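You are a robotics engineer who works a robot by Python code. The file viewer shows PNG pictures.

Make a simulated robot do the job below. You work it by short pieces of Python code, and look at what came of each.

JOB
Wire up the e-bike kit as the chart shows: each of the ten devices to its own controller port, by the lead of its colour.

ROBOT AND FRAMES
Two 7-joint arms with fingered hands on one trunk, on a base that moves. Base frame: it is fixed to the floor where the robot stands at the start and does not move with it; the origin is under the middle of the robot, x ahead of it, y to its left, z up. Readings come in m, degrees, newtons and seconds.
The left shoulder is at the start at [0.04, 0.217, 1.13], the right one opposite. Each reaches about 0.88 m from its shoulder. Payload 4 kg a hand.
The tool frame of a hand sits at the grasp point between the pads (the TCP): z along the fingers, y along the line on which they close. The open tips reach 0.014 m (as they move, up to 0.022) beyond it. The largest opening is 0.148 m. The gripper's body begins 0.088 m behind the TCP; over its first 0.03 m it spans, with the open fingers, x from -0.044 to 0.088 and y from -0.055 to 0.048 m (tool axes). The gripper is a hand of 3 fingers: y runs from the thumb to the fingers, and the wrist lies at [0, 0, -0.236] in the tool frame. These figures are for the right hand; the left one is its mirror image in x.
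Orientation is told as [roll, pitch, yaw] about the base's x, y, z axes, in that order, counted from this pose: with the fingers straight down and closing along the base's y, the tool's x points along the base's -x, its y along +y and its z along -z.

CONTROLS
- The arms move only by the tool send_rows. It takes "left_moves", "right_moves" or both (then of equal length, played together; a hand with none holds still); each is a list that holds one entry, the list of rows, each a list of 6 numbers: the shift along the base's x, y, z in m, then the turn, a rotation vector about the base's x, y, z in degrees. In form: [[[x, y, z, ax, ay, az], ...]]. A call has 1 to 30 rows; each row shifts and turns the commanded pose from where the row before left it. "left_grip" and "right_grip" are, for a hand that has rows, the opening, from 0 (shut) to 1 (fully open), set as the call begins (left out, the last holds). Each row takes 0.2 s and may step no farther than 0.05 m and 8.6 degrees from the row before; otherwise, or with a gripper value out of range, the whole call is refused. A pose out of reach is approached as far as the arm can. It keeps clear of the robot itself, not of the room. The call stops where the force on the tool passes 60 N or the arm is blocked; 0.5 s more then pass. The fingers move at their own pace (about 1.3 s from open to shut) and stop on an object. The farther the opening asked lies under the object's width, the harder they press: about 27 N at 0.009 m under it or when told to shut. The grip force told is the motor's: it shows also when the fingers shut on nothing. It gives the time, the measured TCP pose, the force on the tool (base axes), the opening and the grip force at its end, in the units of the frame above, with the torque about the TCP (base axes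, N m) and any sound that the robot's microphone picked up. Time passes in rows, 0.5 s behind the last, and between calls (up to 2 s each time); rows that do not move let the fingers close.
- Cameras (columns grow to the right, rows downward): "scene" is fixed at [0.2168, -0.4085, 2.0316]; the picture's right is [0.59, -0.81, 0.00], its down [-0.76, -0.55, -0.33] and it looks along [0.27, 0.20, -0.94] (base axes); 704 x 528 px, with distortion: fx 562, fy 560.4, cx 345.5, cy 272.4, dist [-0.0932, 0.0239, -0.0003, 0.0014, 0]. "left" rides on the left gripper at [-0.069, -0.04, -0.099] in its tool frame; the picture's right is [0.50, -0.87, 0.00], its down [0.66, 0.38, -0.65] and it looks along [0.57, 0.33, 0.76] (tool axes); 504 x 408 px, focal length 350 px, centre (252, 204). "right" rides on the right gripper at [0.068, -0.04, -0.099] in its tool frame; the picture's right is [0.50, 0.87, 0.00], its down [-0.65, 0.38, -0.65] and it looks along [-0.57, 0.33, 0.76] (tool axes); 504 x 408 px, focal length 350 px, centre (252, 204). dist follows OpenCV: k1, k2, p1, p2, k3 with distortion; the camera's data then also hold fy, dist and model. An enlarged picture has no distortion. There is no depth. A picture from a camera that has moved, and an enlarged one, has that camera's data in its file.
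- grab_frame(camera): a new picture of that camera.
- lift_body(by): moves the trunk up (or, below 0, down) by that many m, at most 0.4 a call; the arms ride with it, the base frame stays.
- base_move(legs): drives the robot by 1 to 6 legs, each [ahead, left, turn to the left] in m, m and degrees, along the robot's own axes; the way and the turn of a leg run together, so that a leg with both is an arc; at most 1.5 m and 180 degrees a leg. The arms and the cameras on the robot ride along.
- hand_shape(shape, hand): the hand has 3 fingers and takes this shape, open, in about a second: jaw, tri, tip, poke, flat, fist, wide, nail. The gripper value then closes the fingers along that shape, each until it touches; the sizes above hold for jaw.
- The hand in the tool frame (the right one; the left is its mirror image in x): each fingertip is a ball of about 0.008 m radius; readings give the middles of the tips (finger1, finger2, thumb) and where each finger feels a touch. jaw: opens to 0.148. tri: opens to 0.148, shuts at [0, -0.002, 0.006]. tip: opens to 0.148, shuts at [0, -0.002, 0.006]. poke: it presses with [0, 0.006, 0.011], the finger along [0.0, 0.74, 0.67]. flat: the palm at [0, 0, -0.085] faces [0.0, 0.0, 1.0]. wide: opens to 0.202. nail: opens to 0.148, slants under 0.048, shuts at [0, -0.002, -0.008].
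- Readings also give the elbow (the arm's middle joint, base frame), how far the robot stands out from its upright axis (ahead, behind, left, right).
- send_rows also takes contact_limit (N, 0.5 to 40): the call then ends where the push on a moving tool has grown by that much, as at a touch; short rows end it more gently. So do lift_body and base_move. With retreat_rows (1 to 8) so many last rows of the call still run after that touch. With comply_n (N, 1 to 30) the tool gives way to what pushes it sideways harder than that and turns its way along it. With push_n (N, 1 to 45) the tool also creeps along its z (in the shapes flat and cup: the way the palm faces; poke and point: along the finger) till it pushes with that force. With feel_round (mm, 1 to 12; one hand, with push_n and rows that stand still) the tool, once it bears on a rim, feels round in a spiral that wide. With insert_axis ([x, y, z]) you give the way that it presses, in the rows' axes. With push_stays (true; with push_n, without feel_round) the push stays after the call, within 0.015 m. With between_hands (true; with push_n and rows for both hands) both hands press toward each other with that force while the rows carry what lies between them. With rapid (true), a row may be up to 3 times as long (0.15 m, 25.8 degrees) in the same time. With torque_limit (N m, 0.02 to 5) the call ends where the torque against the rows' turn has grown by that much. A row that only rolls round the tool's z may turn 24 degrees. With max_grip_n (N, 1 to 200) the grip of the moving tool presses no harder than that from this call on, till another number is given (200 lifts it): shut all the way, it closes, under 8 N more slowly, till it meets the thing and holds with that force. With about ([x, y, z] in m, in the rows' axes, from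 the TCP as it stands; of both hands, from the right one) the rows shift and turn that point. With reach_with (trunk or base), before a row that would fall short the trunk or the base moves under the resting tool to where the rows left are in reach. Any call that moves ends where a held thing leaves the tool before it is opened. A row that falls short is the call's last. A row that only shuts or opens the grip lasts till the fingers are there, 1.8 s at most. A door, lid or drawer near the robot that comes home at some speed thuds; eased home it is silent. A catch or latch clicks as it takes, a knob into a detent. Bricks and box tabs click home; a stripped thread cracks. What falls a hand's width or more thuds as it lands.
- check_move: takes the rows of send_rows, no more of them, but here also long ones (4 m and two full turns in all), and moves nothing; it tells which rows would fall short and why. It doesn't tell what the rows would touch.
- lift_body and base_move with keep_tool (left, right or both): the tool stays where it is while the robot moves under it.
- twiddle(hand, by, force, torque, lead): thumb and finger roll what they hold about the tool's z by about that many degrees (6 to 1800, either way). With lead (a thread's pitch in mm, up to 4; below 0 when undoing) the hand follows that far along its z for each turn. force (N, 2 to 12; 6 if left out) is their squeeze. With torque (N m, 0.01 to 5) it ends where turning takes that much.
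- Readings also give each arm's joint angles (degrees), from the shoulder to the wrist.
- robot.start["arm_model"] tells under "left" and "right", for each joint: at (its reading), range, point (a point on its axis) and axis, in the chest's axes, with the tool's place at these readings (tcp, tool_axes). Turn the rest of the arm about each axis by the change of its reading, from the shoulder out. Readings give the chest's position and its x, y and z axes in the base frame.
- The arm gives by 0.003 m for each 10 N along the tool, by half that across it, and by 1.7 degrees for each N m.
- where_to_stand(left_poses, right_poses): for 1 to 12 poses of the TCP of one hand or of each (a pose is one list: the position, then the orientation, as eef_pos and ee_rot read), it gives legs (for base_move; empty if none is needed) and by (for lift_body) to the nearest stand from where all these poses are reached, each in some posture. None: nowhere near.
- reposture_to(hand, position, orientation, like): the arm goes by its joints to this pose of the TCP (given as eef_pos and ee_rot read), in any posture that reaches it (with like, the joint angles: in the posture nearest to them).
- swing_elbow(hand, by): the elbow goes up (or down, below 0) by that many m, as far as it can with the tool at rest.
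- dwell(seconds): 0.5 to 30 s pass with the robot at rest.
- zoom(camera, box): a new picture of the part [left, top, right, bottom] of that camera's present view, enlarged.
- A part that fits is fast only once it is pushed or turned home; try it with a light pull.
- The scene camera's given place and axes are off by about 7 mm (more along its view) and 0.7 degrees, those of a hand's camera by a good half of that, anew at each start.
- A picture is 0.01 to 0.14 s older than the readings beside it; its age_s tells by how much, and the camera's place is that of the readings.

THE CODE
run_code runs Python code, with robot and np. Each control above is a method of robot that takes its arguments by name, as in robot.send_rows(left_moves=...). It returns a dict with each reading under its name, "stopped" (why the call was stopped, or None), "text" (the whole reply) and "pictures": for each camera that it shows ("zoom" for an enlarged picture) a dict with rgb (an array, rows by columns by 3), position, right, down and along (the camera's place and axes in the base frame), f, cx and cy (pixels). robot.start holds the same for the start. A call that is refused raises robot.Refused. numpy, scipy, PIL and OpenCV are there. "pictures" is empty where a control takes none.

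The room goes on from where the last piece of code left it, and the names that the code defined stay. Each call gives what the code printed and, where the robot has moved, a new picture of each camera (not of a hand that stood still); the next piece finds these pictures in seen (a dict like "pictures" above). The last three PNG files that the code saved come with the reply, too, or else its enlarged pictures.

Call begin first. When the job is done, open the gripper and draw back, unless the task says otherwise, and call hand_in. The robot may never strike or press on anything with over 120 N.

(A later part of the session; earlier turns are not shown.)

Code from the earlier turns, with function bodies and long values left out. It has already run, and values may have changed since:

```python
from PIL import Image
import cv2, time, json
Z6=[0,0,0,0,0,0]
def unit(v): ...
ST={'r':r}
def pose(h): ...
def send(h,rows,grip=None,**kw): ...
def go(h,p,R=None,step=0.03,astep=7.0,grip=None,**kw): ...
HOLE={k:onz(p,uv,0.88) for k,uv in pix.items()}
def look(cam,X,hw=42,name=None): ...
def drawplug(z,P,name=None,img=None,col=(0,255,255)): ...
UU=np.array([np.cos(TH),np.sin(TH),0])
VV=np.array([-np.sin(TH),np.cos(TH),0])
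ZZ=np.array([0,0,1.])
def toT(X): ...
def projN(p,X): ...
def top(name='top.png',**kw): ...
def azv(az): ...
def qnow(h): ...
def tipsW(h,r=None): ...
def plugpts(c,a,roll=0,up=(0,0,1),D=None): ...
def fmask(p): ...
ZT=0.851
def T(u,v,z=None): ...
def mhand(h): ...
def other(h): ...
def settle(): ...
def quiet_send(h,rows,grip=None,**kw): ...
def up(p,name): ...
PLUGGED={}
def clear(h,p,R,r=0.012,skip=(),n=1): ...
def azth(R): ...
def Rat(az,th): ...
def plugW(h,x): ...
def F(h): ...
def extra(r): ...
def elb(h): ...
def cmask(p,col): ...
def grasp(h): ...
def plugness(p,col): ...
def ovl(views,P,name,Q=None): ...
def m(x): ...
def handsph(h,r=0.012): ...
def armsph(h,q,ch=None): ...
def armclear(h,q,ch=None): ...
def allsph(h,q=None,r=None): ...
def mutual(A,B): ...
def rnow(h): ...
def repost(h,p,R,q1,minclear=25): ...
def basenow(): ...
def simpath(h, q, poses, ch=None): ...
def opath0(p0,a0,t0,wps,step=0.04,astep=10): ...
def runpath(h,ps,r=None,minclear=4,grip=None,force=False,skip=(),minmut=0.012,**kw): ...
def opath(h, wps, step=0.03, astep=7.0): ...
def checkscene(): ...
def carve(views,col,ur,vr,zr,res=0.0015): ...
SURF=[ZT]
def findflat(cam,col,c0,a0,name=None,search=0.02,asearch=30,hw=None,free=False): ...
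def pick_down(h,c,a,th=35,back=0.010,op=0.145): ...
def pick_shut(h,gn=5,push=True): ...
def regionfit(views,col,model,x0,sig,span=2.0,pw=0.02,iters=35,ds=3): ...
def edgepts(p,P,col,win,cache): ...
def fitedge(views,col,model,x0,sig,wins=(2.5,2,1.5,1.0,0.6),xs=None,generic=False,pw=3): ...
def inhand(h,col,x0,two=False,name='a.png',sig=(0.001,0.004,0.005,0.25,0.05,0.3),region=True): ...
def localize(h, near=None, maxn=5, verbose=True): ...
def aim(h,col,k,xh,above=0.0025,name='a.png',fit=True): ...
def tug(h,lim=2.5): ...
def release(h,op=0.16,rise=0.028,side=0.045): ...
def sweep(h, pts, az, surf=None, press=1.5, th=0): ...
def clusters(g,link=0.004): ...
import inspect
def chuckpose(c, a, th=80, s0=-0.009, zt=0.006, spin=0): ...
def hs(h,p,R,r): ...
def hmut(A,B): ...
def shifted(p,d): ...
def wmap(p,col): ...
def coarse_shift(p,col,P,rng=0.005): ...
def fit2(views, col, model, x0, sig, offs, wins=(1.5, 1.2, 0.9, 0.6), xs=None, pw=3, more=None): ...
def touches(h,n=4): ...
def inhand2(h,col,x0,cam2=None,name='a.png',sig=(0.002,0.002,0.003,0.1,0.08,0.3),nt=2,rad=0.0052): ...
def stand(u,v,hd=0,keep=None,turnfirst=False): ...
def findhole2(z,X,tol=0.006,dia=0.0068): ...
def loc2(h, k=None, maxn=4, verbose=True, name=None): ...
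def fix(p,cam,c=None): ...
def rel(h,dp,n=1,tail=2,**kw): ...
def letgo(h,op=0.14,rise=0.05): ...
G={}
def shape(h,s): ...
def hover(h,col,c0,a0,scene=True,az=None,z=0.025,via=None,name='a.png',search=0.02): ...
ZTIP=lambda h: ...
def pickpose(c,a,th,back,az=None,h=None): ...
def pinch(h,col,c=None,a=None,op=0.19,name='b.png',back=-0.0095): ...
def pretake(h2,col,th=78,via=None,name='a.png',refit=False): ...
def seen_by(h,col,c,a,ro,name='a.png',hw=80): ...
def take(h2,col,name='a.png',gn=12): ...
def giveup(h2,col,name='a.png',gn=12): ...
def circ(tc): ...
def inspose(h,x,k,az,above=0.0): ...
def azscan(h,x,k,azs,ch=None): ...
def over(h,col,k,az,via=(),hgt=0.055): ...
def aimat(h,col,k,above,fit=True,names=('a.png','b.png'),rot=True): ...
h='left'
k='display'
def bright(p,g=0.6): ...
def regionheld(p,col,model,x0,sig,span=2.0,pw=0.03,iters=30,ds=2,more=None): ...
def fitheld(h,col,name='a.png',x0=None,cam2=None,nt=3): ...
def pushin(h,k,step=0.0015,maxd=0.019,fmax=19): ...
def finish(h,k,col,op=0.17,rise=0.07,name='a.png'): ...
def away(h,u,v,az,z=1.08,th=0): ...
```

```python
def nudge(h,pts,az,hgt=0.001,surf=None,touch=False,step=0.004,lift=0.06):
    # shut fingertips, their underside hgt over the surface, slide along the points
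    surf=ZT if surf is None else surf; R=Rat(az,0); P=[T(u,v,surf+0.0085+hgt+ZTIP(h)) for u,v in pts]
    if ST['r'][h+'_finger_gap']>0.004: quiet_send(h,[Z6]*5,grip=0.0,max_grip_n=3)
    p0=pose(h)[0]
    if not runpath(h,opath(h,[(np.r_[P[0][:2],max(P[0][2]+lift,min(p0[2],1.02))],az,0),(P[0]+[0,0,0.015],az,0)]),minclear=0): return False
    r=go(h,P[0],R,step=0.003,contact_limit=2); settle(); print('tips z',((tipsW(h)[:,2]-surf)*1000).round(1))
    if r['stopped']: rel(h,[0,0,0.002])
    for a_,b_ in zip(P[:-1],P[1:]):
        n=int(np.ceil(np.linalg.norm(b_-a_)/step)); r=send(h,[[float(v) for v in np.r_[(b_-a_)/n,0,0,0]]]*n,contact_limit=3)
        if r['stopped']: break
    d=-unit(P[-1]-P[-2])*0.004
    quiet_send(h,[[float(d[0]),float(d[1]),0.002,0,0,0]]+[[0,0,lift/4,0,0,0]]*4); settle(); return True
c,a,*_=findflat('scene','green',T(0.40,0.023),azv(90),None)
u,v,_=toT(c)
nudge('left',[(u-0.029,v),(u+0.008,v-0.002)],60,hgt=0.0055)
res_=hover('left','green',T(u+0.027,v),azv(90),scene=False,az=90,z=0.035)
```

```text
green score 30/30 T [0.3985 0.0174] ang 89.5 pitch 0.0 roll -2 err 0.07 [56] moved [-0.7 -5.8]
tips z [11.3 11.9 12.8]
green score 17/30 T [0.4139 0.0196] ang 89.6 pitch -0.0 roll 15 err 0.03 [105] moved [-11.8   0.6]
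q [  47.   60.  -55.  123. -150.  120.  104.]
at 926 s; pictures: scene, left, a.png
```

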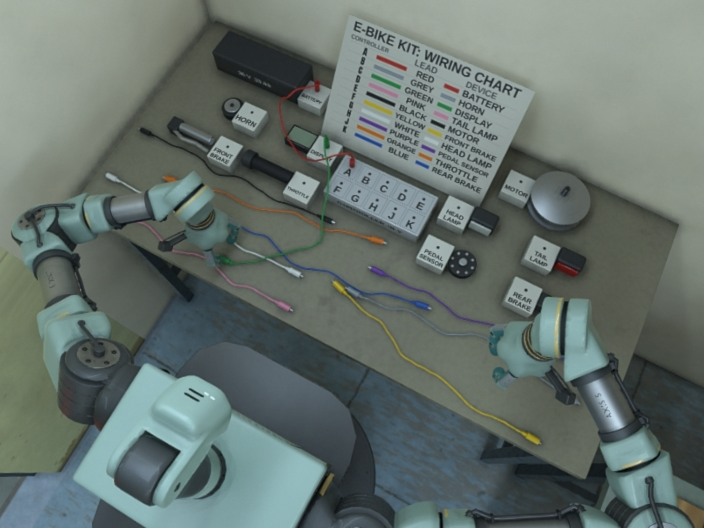

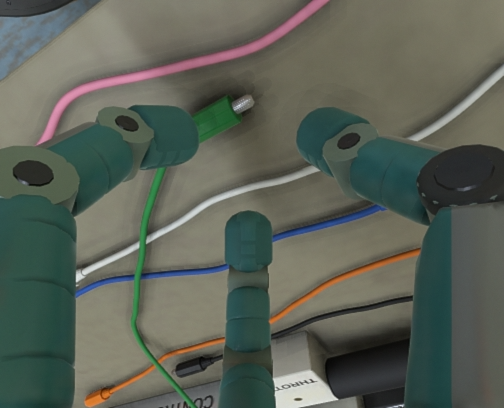

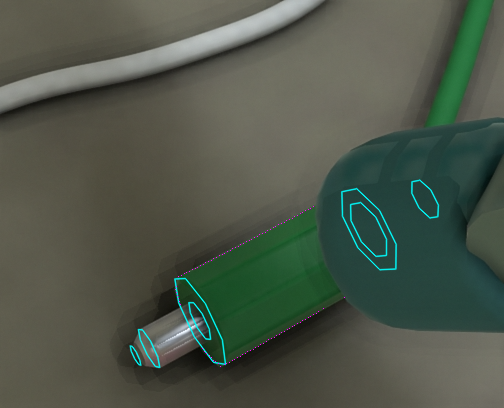

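```python
def spots(h,op=0.19,c=None,a=None,name='b.png',back=-0.0095,view=None):
    c=G['c'] if c is None else c; a=G['a'] if a is None else a; pg,R=pickpose(c,a,0,back,h=h)
    z=view or look(h,c,150); n=300; s=(np.arange(n)-n/2)*0.0004; ct=np.r_[pg[:2],SURF[0]+0.004]
    X=ct-s[:,None,None]*UU-s[None,:,None]*VV; uv=projN(z,X)[0].astype(np.float32)-0.5; im=cv2.remap(bright(z,0.8)['rgb'],uv[...,0],uv[...,1],cv2.INTER_LINEAR)
    for an in (30,150,270):
        d=R@np.array([np.cos(np.radians(an)),np.sin(np.radians(an)),0]); w=toT(d)*(0.008+0.074*op)/0.0004
        cv2.circle(im,(int(n/2-w[1]),int(n/2-w[0])),int(0.0075/0.0004),(255,255,0),1)
    Image.fromarray(im).resize((450,450)).save(name)
spots('left')
```

```text
at 926 s; pictures: b.png
```

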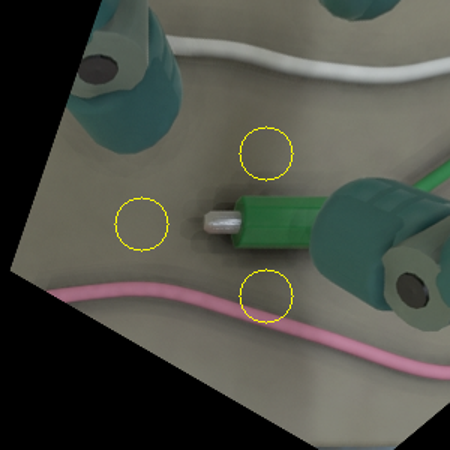

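```python
h='left'; ok=pinch(h,'green',op=0.16); print(ok)
if ok:
    ps=opath(h,[(pose(h)[0]+[0,0,0.04],90,0),(T(0.45,-0.02,0.94),100,-15),(T(0.44,-0.06,0.94),110,-20)],step=0.012,astep=4)
    print(simpath(h,qnow(h),ps)); ok=runpath(h,ps); print(ok,F(h).round(1),armclear(h,qnow(h))); grasp(h)
    G['x1']=inhand(h,'green',G['x1'],region=False,name='b.png'); look('scene',T(0.55,-0.08,0.9),100,'a.png')
```

```text
down True tips z [8.9 8.4 9.5] [None, None, [-0.0011, -0.0224, 0.0153]]
shut [] tips z [8.4 8.1 8.3]
gap 0.0084 gf 5.2 tips [[-11.3, 5.8, 5.2], [10.8, 6.6, 5.5], [0.1, -9.5, 5.3]] touch [[-6.8, 5.6, 6.7], [5.6, 5.8, 7.0], [-0.1, -4.6, 9.1]]
[]
c(mm) [-1.  18.7  8.9] th 5.0 side 0.1 roll 16 err 0.04 [52] good 54
gap 0.0072 gf 5.0 tips [[-11.0, 7.2, 6.4], [9.6, 6.0, 6.9], [0.9, -8.3, 5.8]] touch [[-5.7, 7.0, 7.5], [6.5, 6.3, 6.7], [-0.5, -3.2, 8.0]]
False
at 936 s; pictures: scene, left, b.png
```

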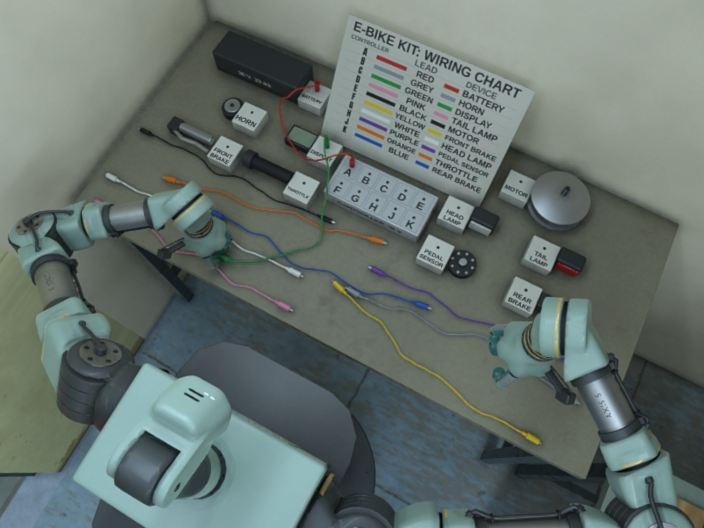

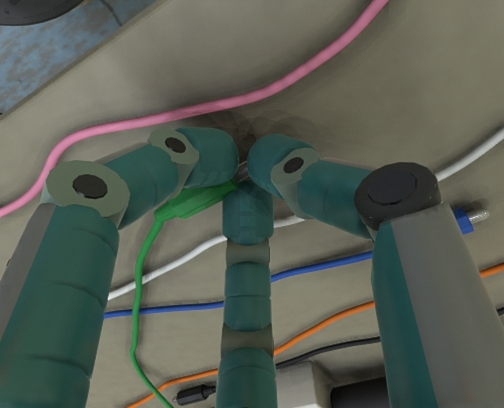

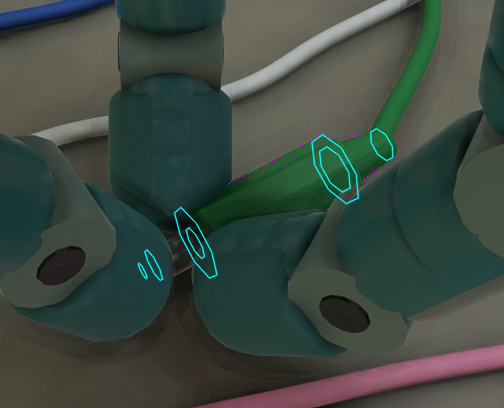

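```python
def setdown(h,op=0.16):
    t=tipsW(h)[:,2].mean()-SURF[0]-0.009; n=max(1,int(t/0.004))
    quiet_send(h,[[0,0,-t/n,0,0,0]]*n+[Z6],contact_limit=2); quiet_send(h,[Z6]*3,grip=op); rel(h,[0,0,0.025],4); quiet_send(h,[Z6]*3,grip=0.28); settle()
c,a=mhand(h)(G['x1'])[:2]; setdown(h)
G['c'],G['a'],*_=findflat(h,'green',c,unit([a[0],a[1],0]),'a.png',search=0.01,asearch=15); spots(h,0.16,back=-0.007)
```

```text
green score 27/30 T [0.413  0.0173] ang 90.0 pitch -0.0 roll 18 err 0.10 [93] moved [-0.9 -1.3]
at 941 s; pictures: scene, left, a.png, b.png
```

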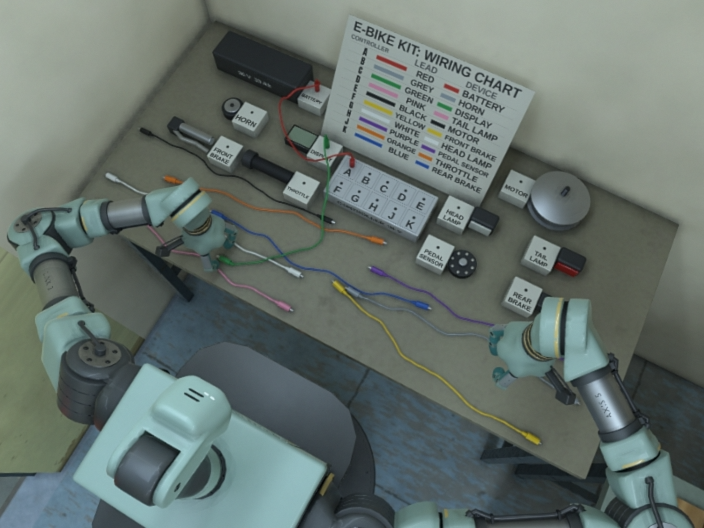

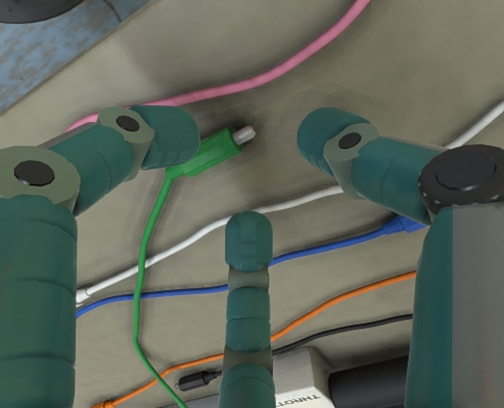

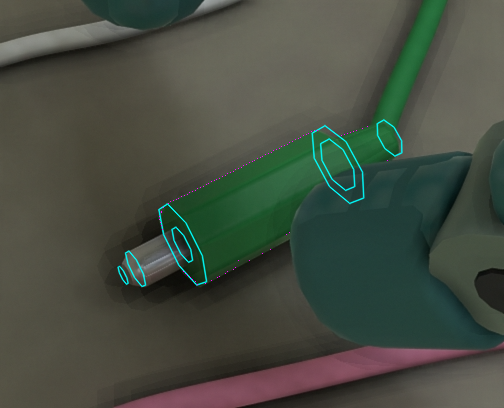

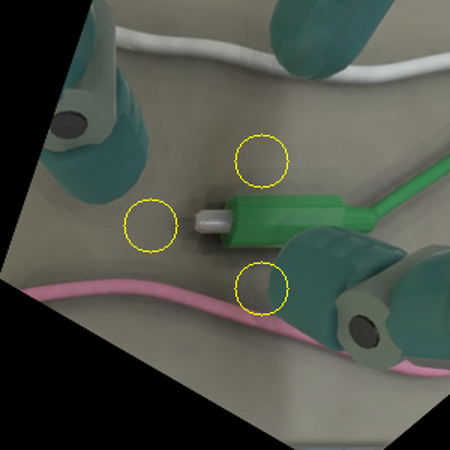

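```python
ok=pinch(h,'green',op=0.16,back=-0.007); print(ok)
if ok:
    ps=opath(h,[(pose(h)[0]+[0,0,0.04],90,0),(T(0.44,0.0,0.94),105,-15),(T(0.43,-0.02,0.935),115,-20)],step=0.012,astep=4)
    print(simpath(h,qnow(h),ps)); ok=runpath(h,ps); print(ok,F(h).round(1),armclear(h,qnow(h))); grasp(h)
    G['x1']=inhand(h,'green',G['x1'],region=False,name='b.png'); look('scene',T(0.55,-0.08,0.9),100,'a.png')
```

```text
down True tips z [8.7 8.8 7.8] None
shut [] tips z [8.6 8.1 8.1]
gap 0.0123 gf 4.3 tips [[-11.3, 6.5, 5.3], [12.1, 6.5, 5.8], [0.2, -14.4, 5.9]] touch [[-5.9, 5.7, 8.3], [6.7, 7.7, 7.2], [0.3, -7.6, 7.6]]
[]
c(mm) [ 0.4 14.2 10.4] th 12.9 side -1.6 roll 13 err 0.05 [59] good 86
gap 0.0115 gf 5.4 tips [[-11.1, 5.4, 6.3], [11.3, 5.8, 5.0], [-0.4, -8.8, 4.3]] touch [[-5.0, 5.4, 7.1], [6.5, 5.0, 6.1], [-0.2, -5.7, 9.4]]
True
(np.float64(15.8), array([  79.3756,   70.0698,  -94.6597,  127.8033, -119.4427,   71.6759,  153.2748]), (82, 'lwall', 2))
True [ 0.1  0.1 -0.4] (111, 'lwall', 2)
gap 0.0115 gf 5.0 tips [[-11.0, 4.3, 6.1], [11.3, 5.8, 5.0], [-0.4, -8.8, 4.3]] touch [[-4.9, 4.7, 7.5], [5.9, 4.8, 7.2], [0.2, -4.9, 8.5]]
c(mm) [ 0.4 14.1 10.2] th 12.1 side -1.7 roll 13 err 0.07 [46] good 69
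at 956 s; pictures: scene, left, b.png, a.png
```

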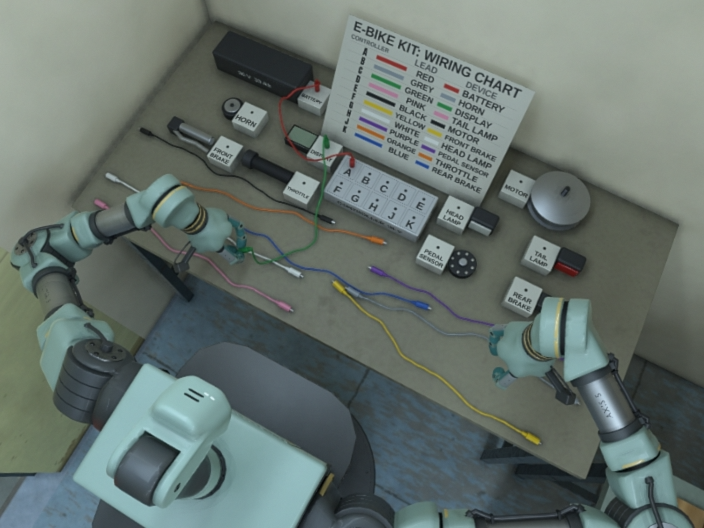

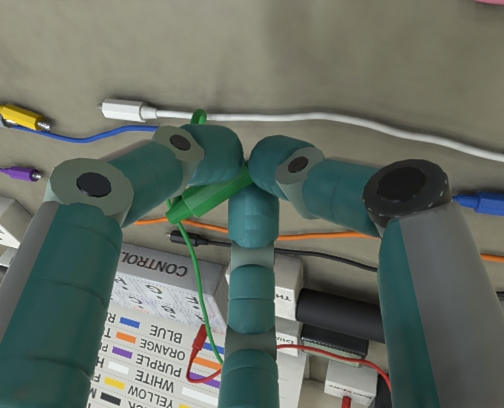

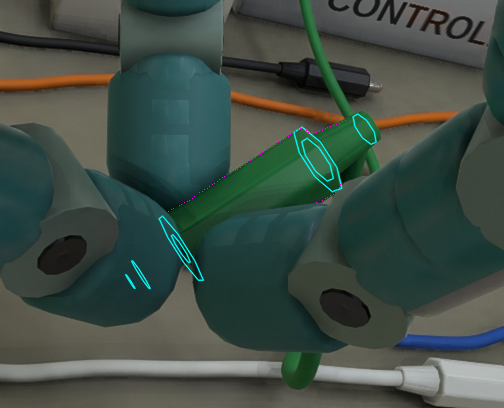

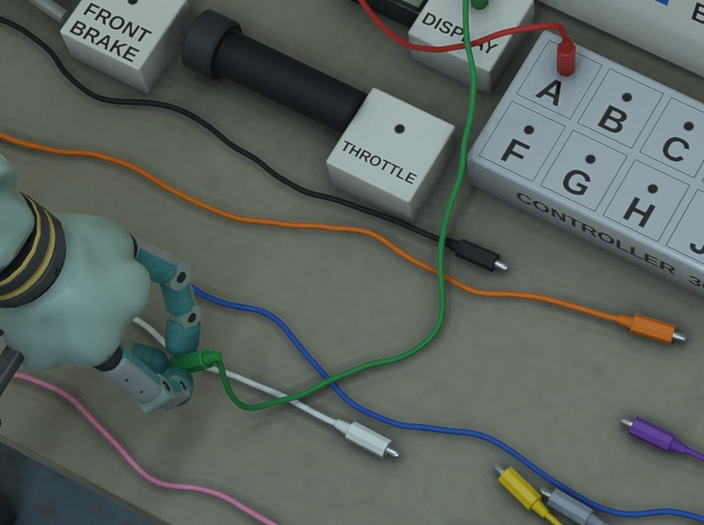

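```python
def takeclear(h2,s0=-0.0095):
    h1=other(h2); c2,a2=G['c2'],G['a2']; p2,R2=chuckpose(c2,a2,G['th'],s0); upv=unit(ZZ-a2*(ZZ@a2)); A_=hs(h1,*pose(h1),0.0125)
    print('clearances',[hmut(A_,hs(h2,p2+a2*da+upv*du,R2,0.023))[0][0] for da,du in ((-0.016,0.015),(-0.009,0.010),(-0.003,0.003),(0,0))],hmut(A_,hs(h2,p2,R2,0.012))[0],hmut(hs(h1,*pose(h1),0.02),hs(h2,p2,R2,0.012))[0])
ok=runpath(h,opath(h,[(T(0.425,0.0,0.925),112,-9)],step=0.012,astep=4))
print(pretake('right','green',th=84,via=[(T(0.46,-0.45,1.08),20,10),(T(0.47,-0.25,1.05),100,35)],refit=True)); takeclear('right'); print(armclear('right',qnow('right')),qnow('right').round(0))
```

```text
c(mm) [ 0.2 13.9 10.2] th 12.1 side -1.8 roll 13 err 0.08 [55] good 75
(np.float64(15.4), array([  81.0135,    0.562 , -112.0772,   73.8038,  -27.8331,   40.5069, -103.1306]), (141, 'ctrl', 5))
seen by right shift (axial,side,up) [ 1.5 -0.3  3.5] turn [-2.1 -3. ] err 0.22 [16] good 55
True
clearances [np.float64(5.3), np.float64(4.0), np.float64(4.9), np.float64(4.5)] (np.float64(1.0), 'f2_0', 'f2_0') (np.float64(-1.0), 'f2_0', 'f2_0')
(138, 'table', 2) [ 62.   3. -79.  76. -83.  60. -80.]
at 968 s; pictures: scene, right, left, a.png
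```

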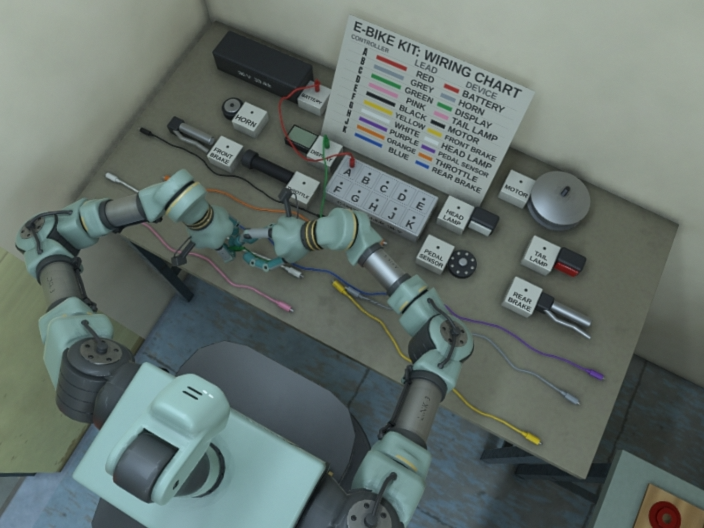

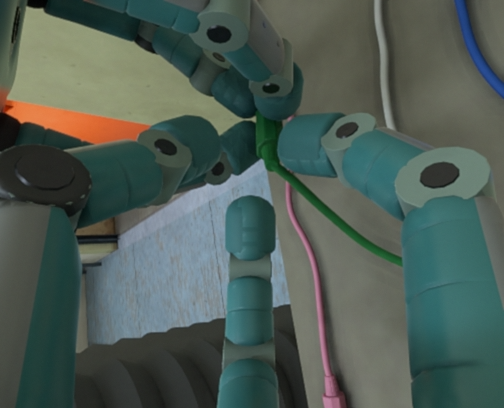

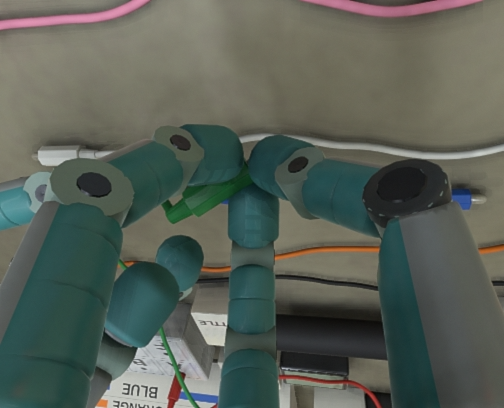

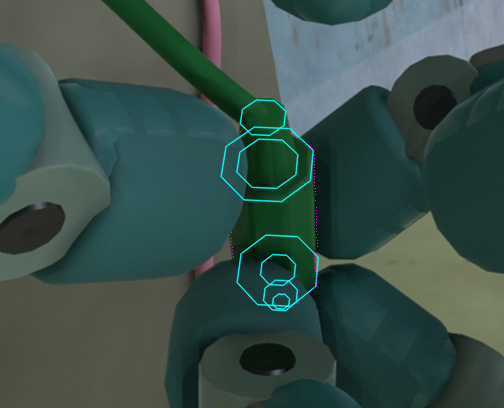

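```python
def takeclear(h2,s0=-0.0095):
    h1=other(h2); c2,a2=mhand(h1)(G['x1'])[:2]; p2,R2=chuckpose(c2,a2,G['th'],s0); upv=unit(ZZ-a2*(ZZ@a2)); A_=hs(h1,*pose(h1),0.0125)
    print('clearances',[float(hmut(A_,hs(h2,p2+a2*da+upv*du,R2,0.023))[0][0]) for da,du in ((-0.016,0.015),(-0.009,0.010),(-0.003,0.003),(0,0))],hmut(A_,hs(h2,p2,R2,0.012))[0],hmut(hs(h1,*pose(h1),0.02),hs(h2,p2,R2,0.012))[0])
takeclear('right')
print(take('right','green'))
```

```text
clearances [7.8, 6.3, 6.8, 4.2] (np.float64(2.2), 'f1_0', 'th_0') (np.float64(0.8), 'f1_0', 'f1_0')
gap 0.0084 gf 4.0 tips [[12.5, 7.6, 5.3], [-12.1, 5.8, 6.0], [0.3, -10.1, 4.3]] touch [[7.0, 5.1, 5.8], [-5.8, 3.6, 5.6], [0.3, -3.0, 5.4]]
[0.3 0.6 1.4] [ 0.   0.  -0.2]
gap 0.0082 gf 7.8 tips [[12.0, 7.3, 5.0], [-10.5, 5.7, 6.5], [0.4, -8.9, 5.4]] touch [[6.4, 5.1, 5.9], [-5.1, 4.2, 6.1], [-0.9, -2.9, 4.8]]
c(mm) [ 1.   2.9 13.9] th 86.6 side 2.4 roll -7 tip [ 2.   1.5 37.4] err 0.11 [18] good 20 off2 [] grip at -8.3
True
at 979 s; pictures: scene, right, left, a.png
```

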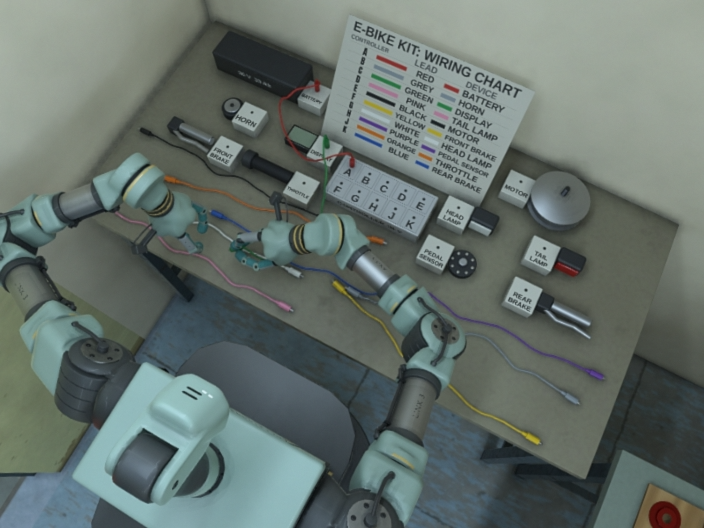

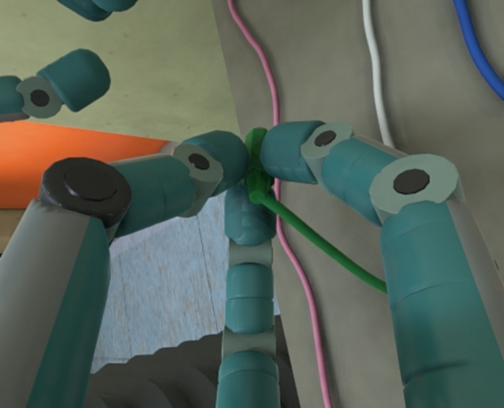

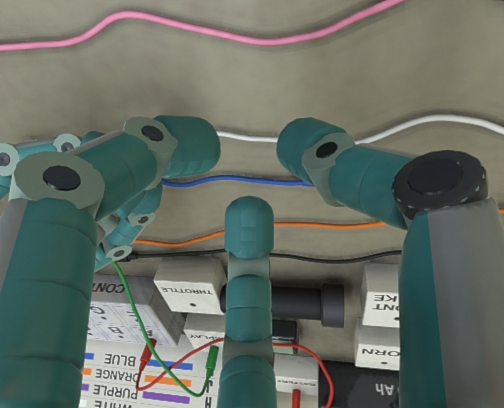

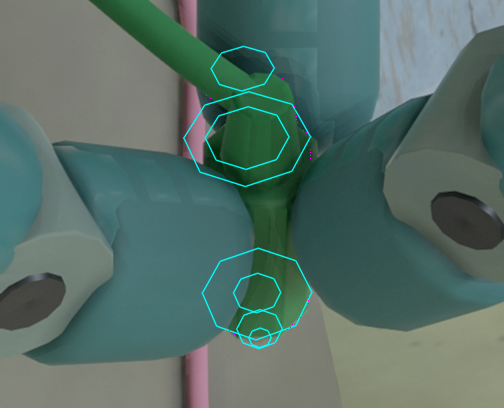

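```python
def dbg(h,col,x,name='a.png',hw=60):
    z=look(h,mhand(h)(x)[0]-mhand(h)(x)[1]*0.004,hw); P=plugpts(*mhand(h)(x)); pl=plugness(z,col)
    pl=(np.clip(pl if pl is not None else cmask(z,col),0,1)*255).astype(np.uint8); fm=fmask(z)*255
    Image.fromarray(np.ascontiguousarray(np.hstack([bright(z)['rgb'][::-1,::-1],drawplug(bright(z),P)[::-1,::-1],np.dstack([pl,pl,np.maximum(pl,fm//2)])[::-1,::-1]]))).save(name); return z
z=dbg('right','green',G['xh']); print(touches('right',4)*1000)
```

```text
[[ 6.725  5.025  5.85 ]
 [-5.1    5.     6.275]
 [ 0.075 -2.9    4.85 ]]
at 981 s; pictures: scene, a.png
```

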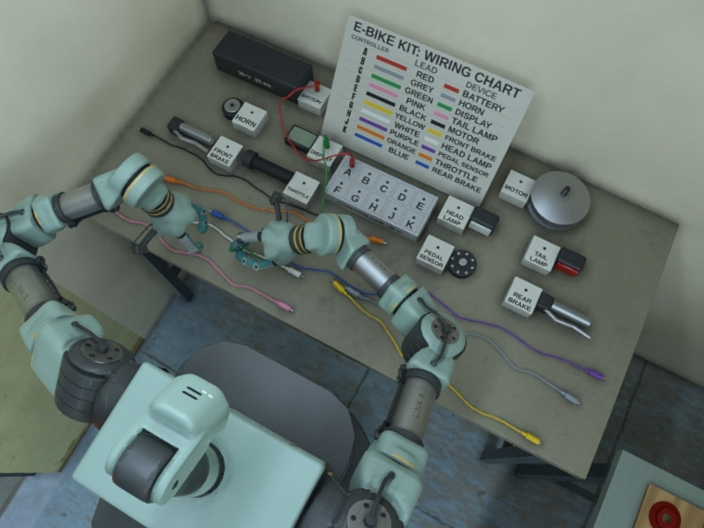

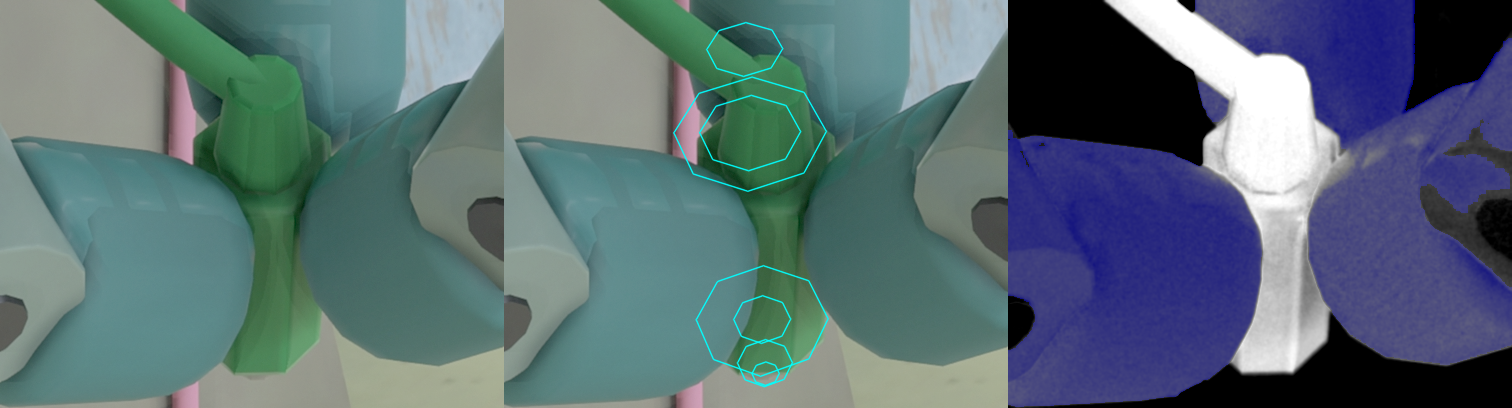

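```python
exec(inspect.getsource(regionheld).replace("np.where(f,0,-1.0)","np.where(f,0,-4.0)").replace("w2=(2*m-1)","w2=(5*m-4)").replace("iters=30","iters=45").replace("pw=0.03","pw=0.02"))
G['xh']=fitheld('right','green',None); z=dbg('right','green',G['xh'])
```

```text
c(mm) [ 0.3  2.3 16.5] th 91.5 side -0.7 roll 13 tip [ 0.   2.9 40. ] err 0.07 [40] good 53 off2 [] grip at -10.9
at 983 s; pictures: scene, a.png
```

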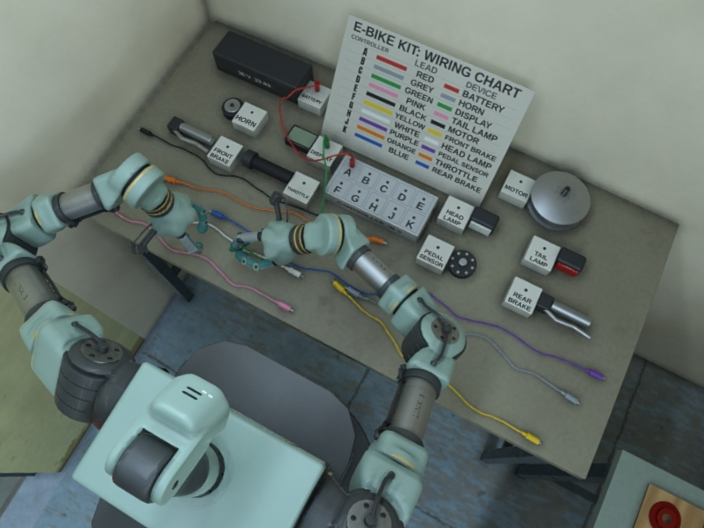

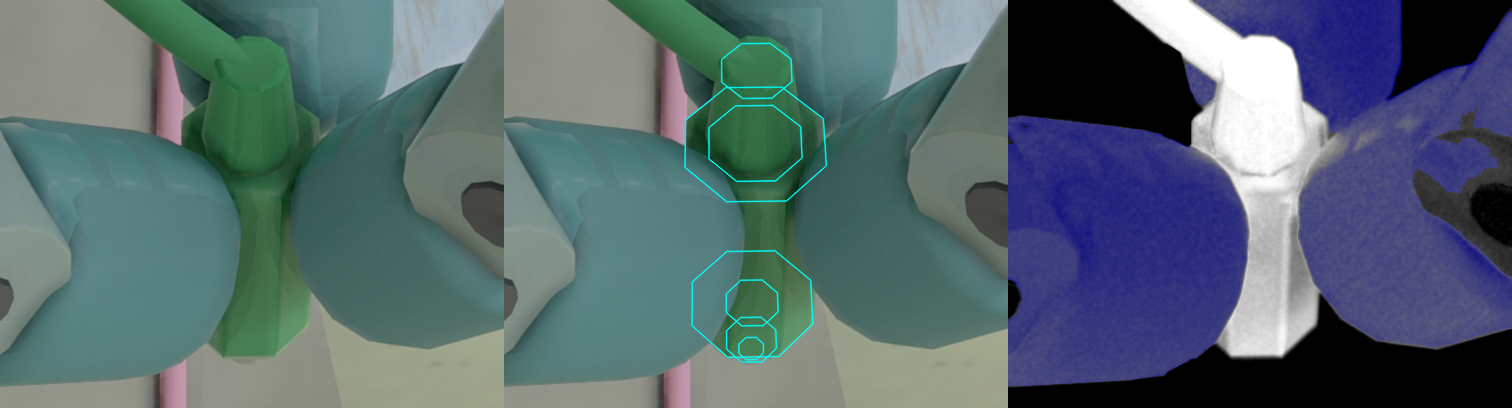

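```python
def brel(x,y,z):
    bx,by,hd=ST['r']['robot x, y, heading']; c_,s_=np.cos(np.radians(hd)),np.sin(np.radians(hd)); return np.array([bx+c_*x-s_*y,by+s_*x+c_*y,z])
def tuck(h):
    sg=1 if h=='left' else -1; hd=basenow()[2]; p,R=pose(h); a_,t_=azth(R); a_=hd+(a_-hd+180)%360-180
    wp=[(np.r_[p[:2],max(p[2],1.05)],a_,t_*0.6),(brel(0.44,0.27*sg,1.13),hd+20*sg,0)]
    ok=runpath(h,opath(h,wp)); print('tuck',ok,elb(h),armclear(h,qnow(h))); return ok
h='right'
ps=opath(h,[(T(0.45,-0.08,0.97),105,40),(T(0.52,-0.2,1.06),70,5),(T(0.58,-0.28,1.12),20,0)],step=0.02,astep=5)
print(simpath(h,qnow(h),ps)); ok=runpath(h,ps); print(ok,qnow(h).round(0)); grasp(h)
tuck('left')
stand(0.08,-0.30,35,keep='right'); print(elb('left'),armclear('left',qnow('left')),qnow(h).round(0))
azscan(h,G['xh'],'C',(-60,-30,0,30,60))
```

```text
(np.float64(24.9), array([ 101.5084,    8.758 ,  -86.4192,   72.9243, -122.3254,  121.5849,    3.3415]), (152, 'table', 5))
True [ 112.    8. -103.   73. -100.  105.   10.]
gap 0.008 gf 8.7 tips [[12.1, 6.6, 6.4], [-10.9, 5.0, 6.6], [0.4, -8.9, 5.4]] touch [[7.3, 4.4, 6.7], [-5.7, 4.6, 5.6], [-0.8, -3.5, 4.5]]
tuck True [0.3261 0.2074 1.2766] (143, 'lwall', 2)
base [ 0.082 -0.3   36.   ]
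[0.0245 0.2648 1.279 ] (90, 'lwall', 2) [ 121.   54. -107.  116. -106.  110.   39.]
-60 [(44.4, 'plug_A', 'f2_1.5')] [(np.float64(0.4), [96.0, 38.0, -119.0, 71.0, -101.0, 82.0, 101.0], (137, 'chart'))]
-30 [(34.5, 'plug_A', 'f2_1.5')] [(np.float64(0.3), [97.0, 38.0, -120.0, 72.0, -100.0, 80.0, 73.0], (140, 'chart'))]
0 [(42.3, 'plug_A', 'f2_1.5')] [(np.float64(0.3), [97.0, 39.0, -120.0, 73.0, -101.0, 79.0, 44.0], (142, 'chart'))]
30 [(54.8, 'chart', 'th_1')] [(np.float64(0.3), [97.0, 39.0, -121.0, 74.0, -100.0, 78.0, 15.0], (143, 'chart'))]
60 [(42.7, 'plug_A', 'th_1.5')] [(np.float64(0.3), [98.0, 39.0, -122.0, 74.0, -98.0, 76.0, -15.0], (143, 'chart'))]
at 1001 s; pictures: scene, right, left
```

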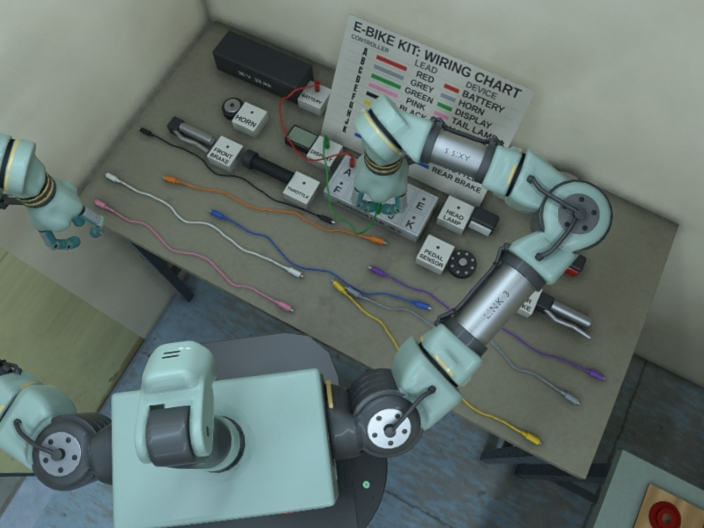

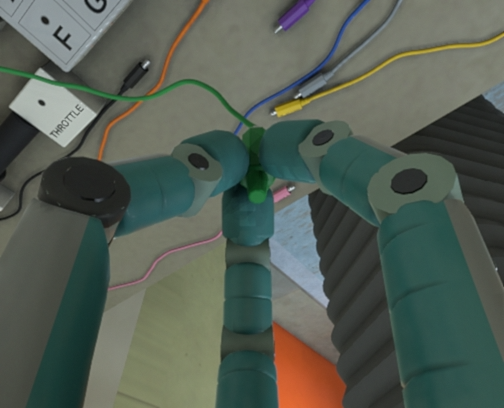

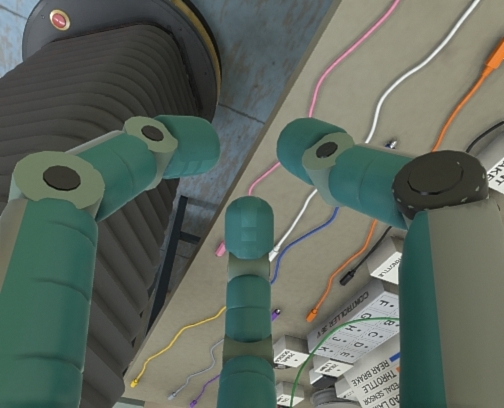

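```python
ps=opath(h,[(T(0.68,-0.33,1.19),-10,0),(T(0.785,-0.35,1.18),-45,0),(T(0.80,-0.44,1.03),-55,0)],step=0.015,astep=5)
print(simpath(h,qnow(h),ps),min(clear(h,p,R,0.013)[0] for p,R in ps)); ok=runpath(h,ps,r=0.013,contact_limit=1.5); print(ok,F(h).round(1)); grasp(h)
look('scene',T(0.77,-0.25,0.9),110,'a.png');
```

```text
(np.float64(24.3), array([ 112.8722,   62.5086, -122.4892,   70.9947, -106.4584,   98.8785,   65.0018]), (135, 'bwall', 5)) (74.6, 'chart', 'f2_1')
True [-0.1  0.1 -0.2]
gap 0.008 gf 8.2 tips [[12.1, 6.6, 6.4], [-10.9, 5.0, 6.6], [0.4, -8.9, 5.4]] touch [[6.7, 3.6, 6.2], [-5.8, 4.6, 5.8], [-0.6, -4.2, 4.5]]
at 1019 s; pictures: scene, right, a.png
```

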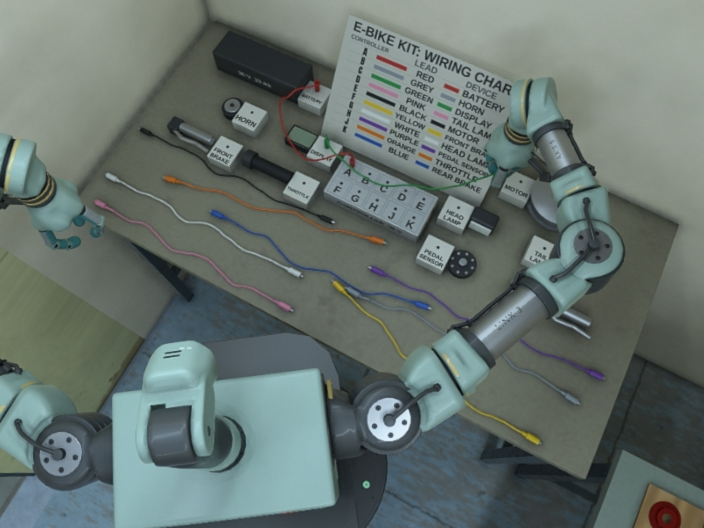

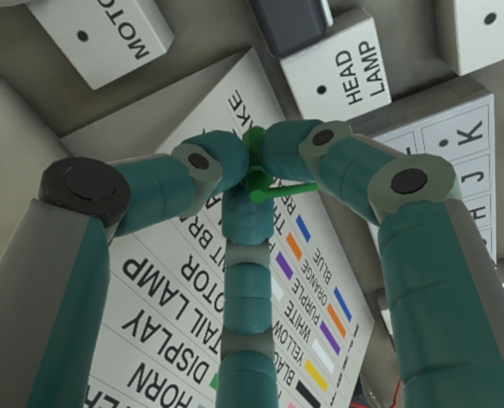

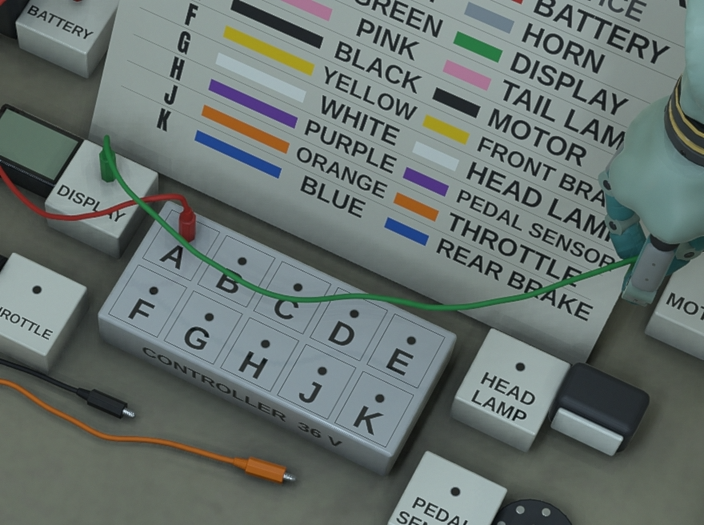

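```python
ps=opath(h,[(T(0.80,-0.36,1.17),-55,0),(T(0.815,-0.365,1.245),-55,0)],step=0.012,astep=5)
print(simpath(h,qnow(h),ps)); ok=runpath(h,ps,r=0.013,contact_limit=1.2); print(ok,F(h).round(1),toT(pose(h)[0])); settle()
look('scene',T(0.77,-0.2,0.95),110,'a.png'); up(look('left',T(0.75,-0.15,0.98),90),'b.png')
```

```text
(np.float64(24.3), array([ 122.8311,   39.8005, -115.2395,   36.9249, -124.9644,  137.9276,   32.6047]), (120, 'bwall', 5))
True [-0.2  0.  -0.4] [ 0.815  -0.3633  1.2472]
at 1031 s; pictures: scene, right, a.png, b.png
```

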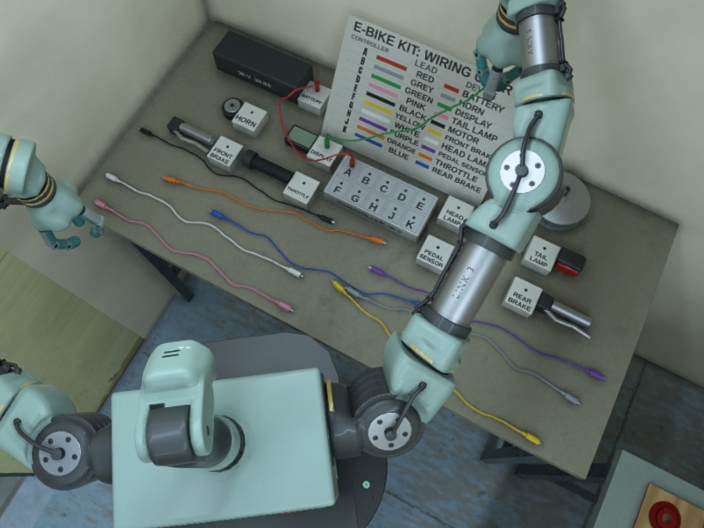

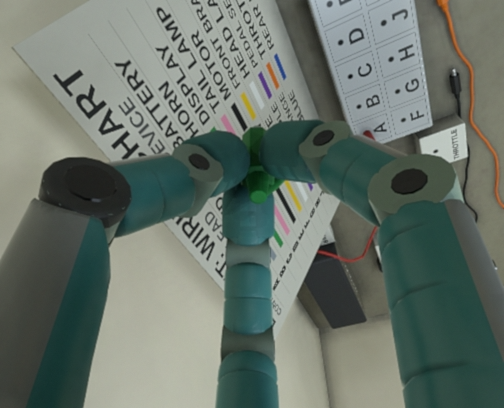

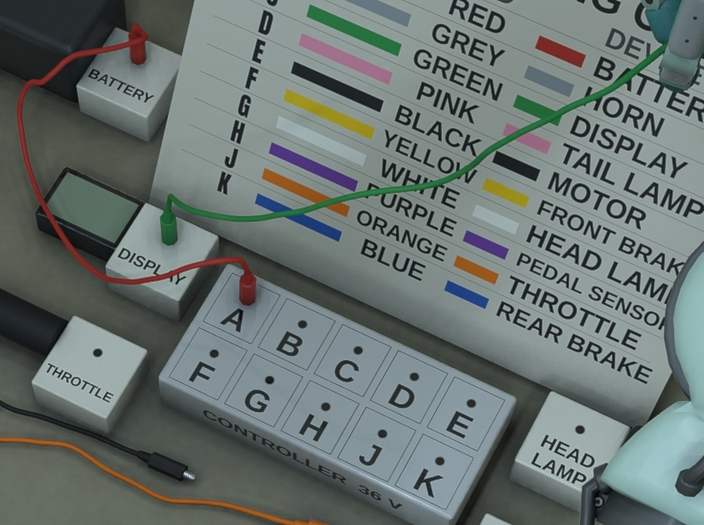

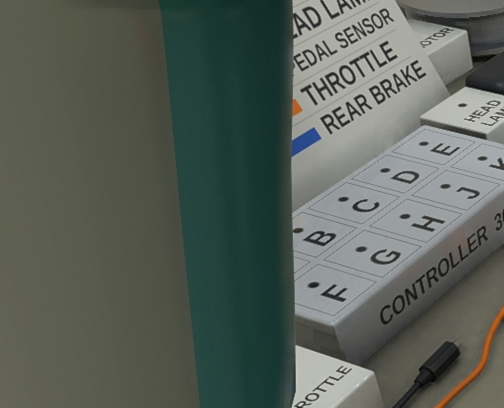

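```python
ps=opath(h,[(T(0.85,-0.42,1.16),-55,0),(T(0.845,-0.47,1.06),-55,0),(T(0.835,-0.475,0.99),-55,0),(T(0.815,-0.40,0.98),-55,0),(T(0.805,-0.27,0.98),-50,0)],step=0.015,astep=5)
print(simpath(h,qnow(h),ps),min(clear(h,p,R,0.013)[0] for p,R in ps)); ok=runpath(h,ps,r=0.013,contact_limit=1.5); print(ok,F(h).round(1),toT(pose(h)[0])); settle()
look('scene',T(0.77,-0.25,0.9),110,'a.png');
```

```text
(np.float64(24.1), array([ 101.5056,   40.3233, -121.8694,   58.5852,  -95.1427,   88.548 ,   72.6304]), (85, 'bwall', 5)) (26.5, 'chart', 'f2_1')
True [ 0.1 -0.2 -0.4] [ 0.806  -0.2714  0.98  ]
at 1054 s; pictures: scene, right, a.png
```

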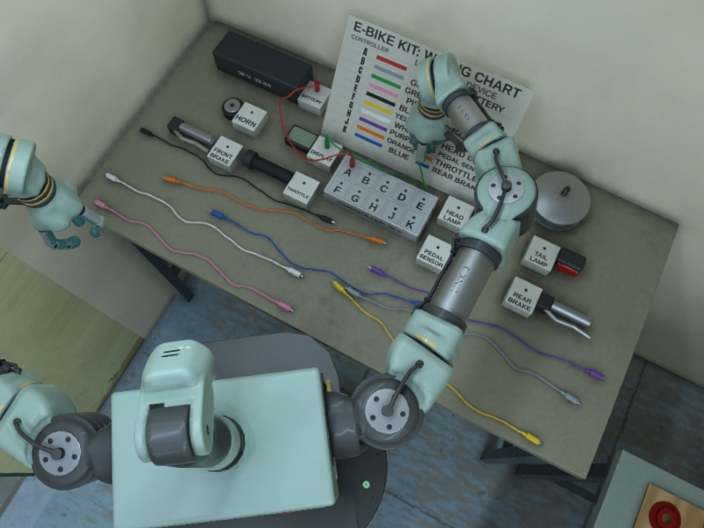

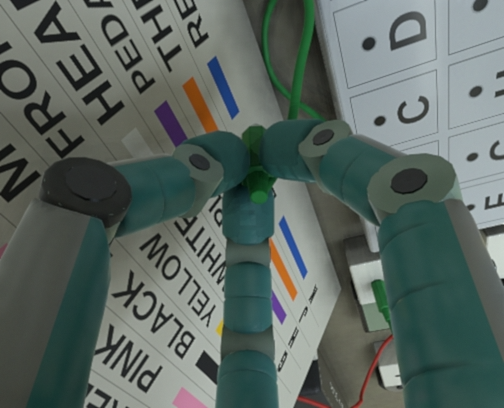

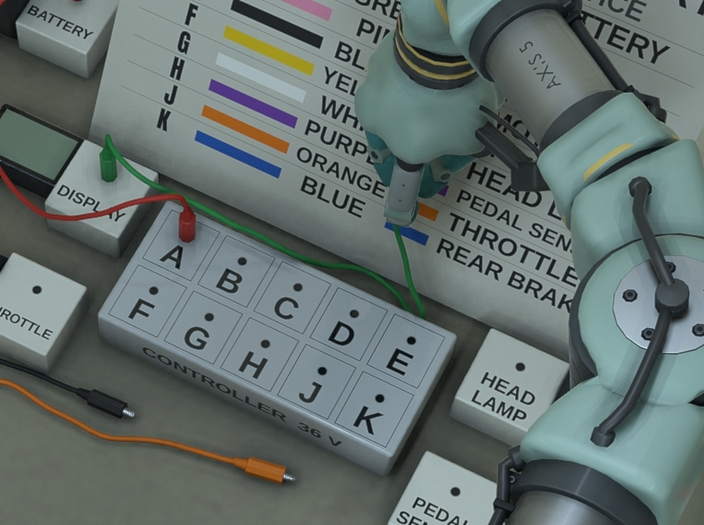

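```python
exec(inspect.getsource(aimat).replace("inhand2(h,col,G['xh'],None,names[1])","fitheld(h,col,names[1],x0=G['xh'])"))
k='C'
if over(h,'green',k,-110,via=[(T(0.80,-0.235,0.985),-100,0)],hgt=0.04): print(aimat(h,'green',k,0.018,fit=False)); print(aimat(h,'green',k,0.016))
look('scene',HOLE[k],58,'c.png');
```

```text
(np.float64(23.9), array([ 101.7094,   39.4564, -119.3065,   72.5738,  -99.3472,   87.9329,  148.1074]), (114, 'chart', 5))
arm (164, 'chart', 5) [  96.   42. -106.   74. -112.   99.  146.]
loc [-0.3  0.7 -0.4] [('C', [-0.4, 0.7], 6.6, 60), ('D', [-0.4, 0.8], 6.7, 60), ('B', [-0.5, 0.4], 6.7, 60), ('F', [-0.3, 0.1], 6.7, 60)]
tip-hole [-0.5  2.7 39.8] lean [-0.2 -0. ]
True
c(mm) [-0.   1.8 17.3] th 87.6 side 0.3 roll 13 tip [ 0.1  0.8 40.8] err 0.06 [33] good 43 off2 [] grip at -11.7
loc [0.4 1.8 0.5] [('C', [0.7, 1.9], 6.5, 60), ('G', [0.4, 2.0], 6.6, 60), ('D', [0.7, 1.7], 6.6, 60), ('E', [0.8, 1.4], 6.6, 60)]
tip-hole [-2.3 -3.4 17.5] lean [-2.5 -3.3]
True
at 1064 s; pictures: scene, right, b.png, a.png, c.png
```

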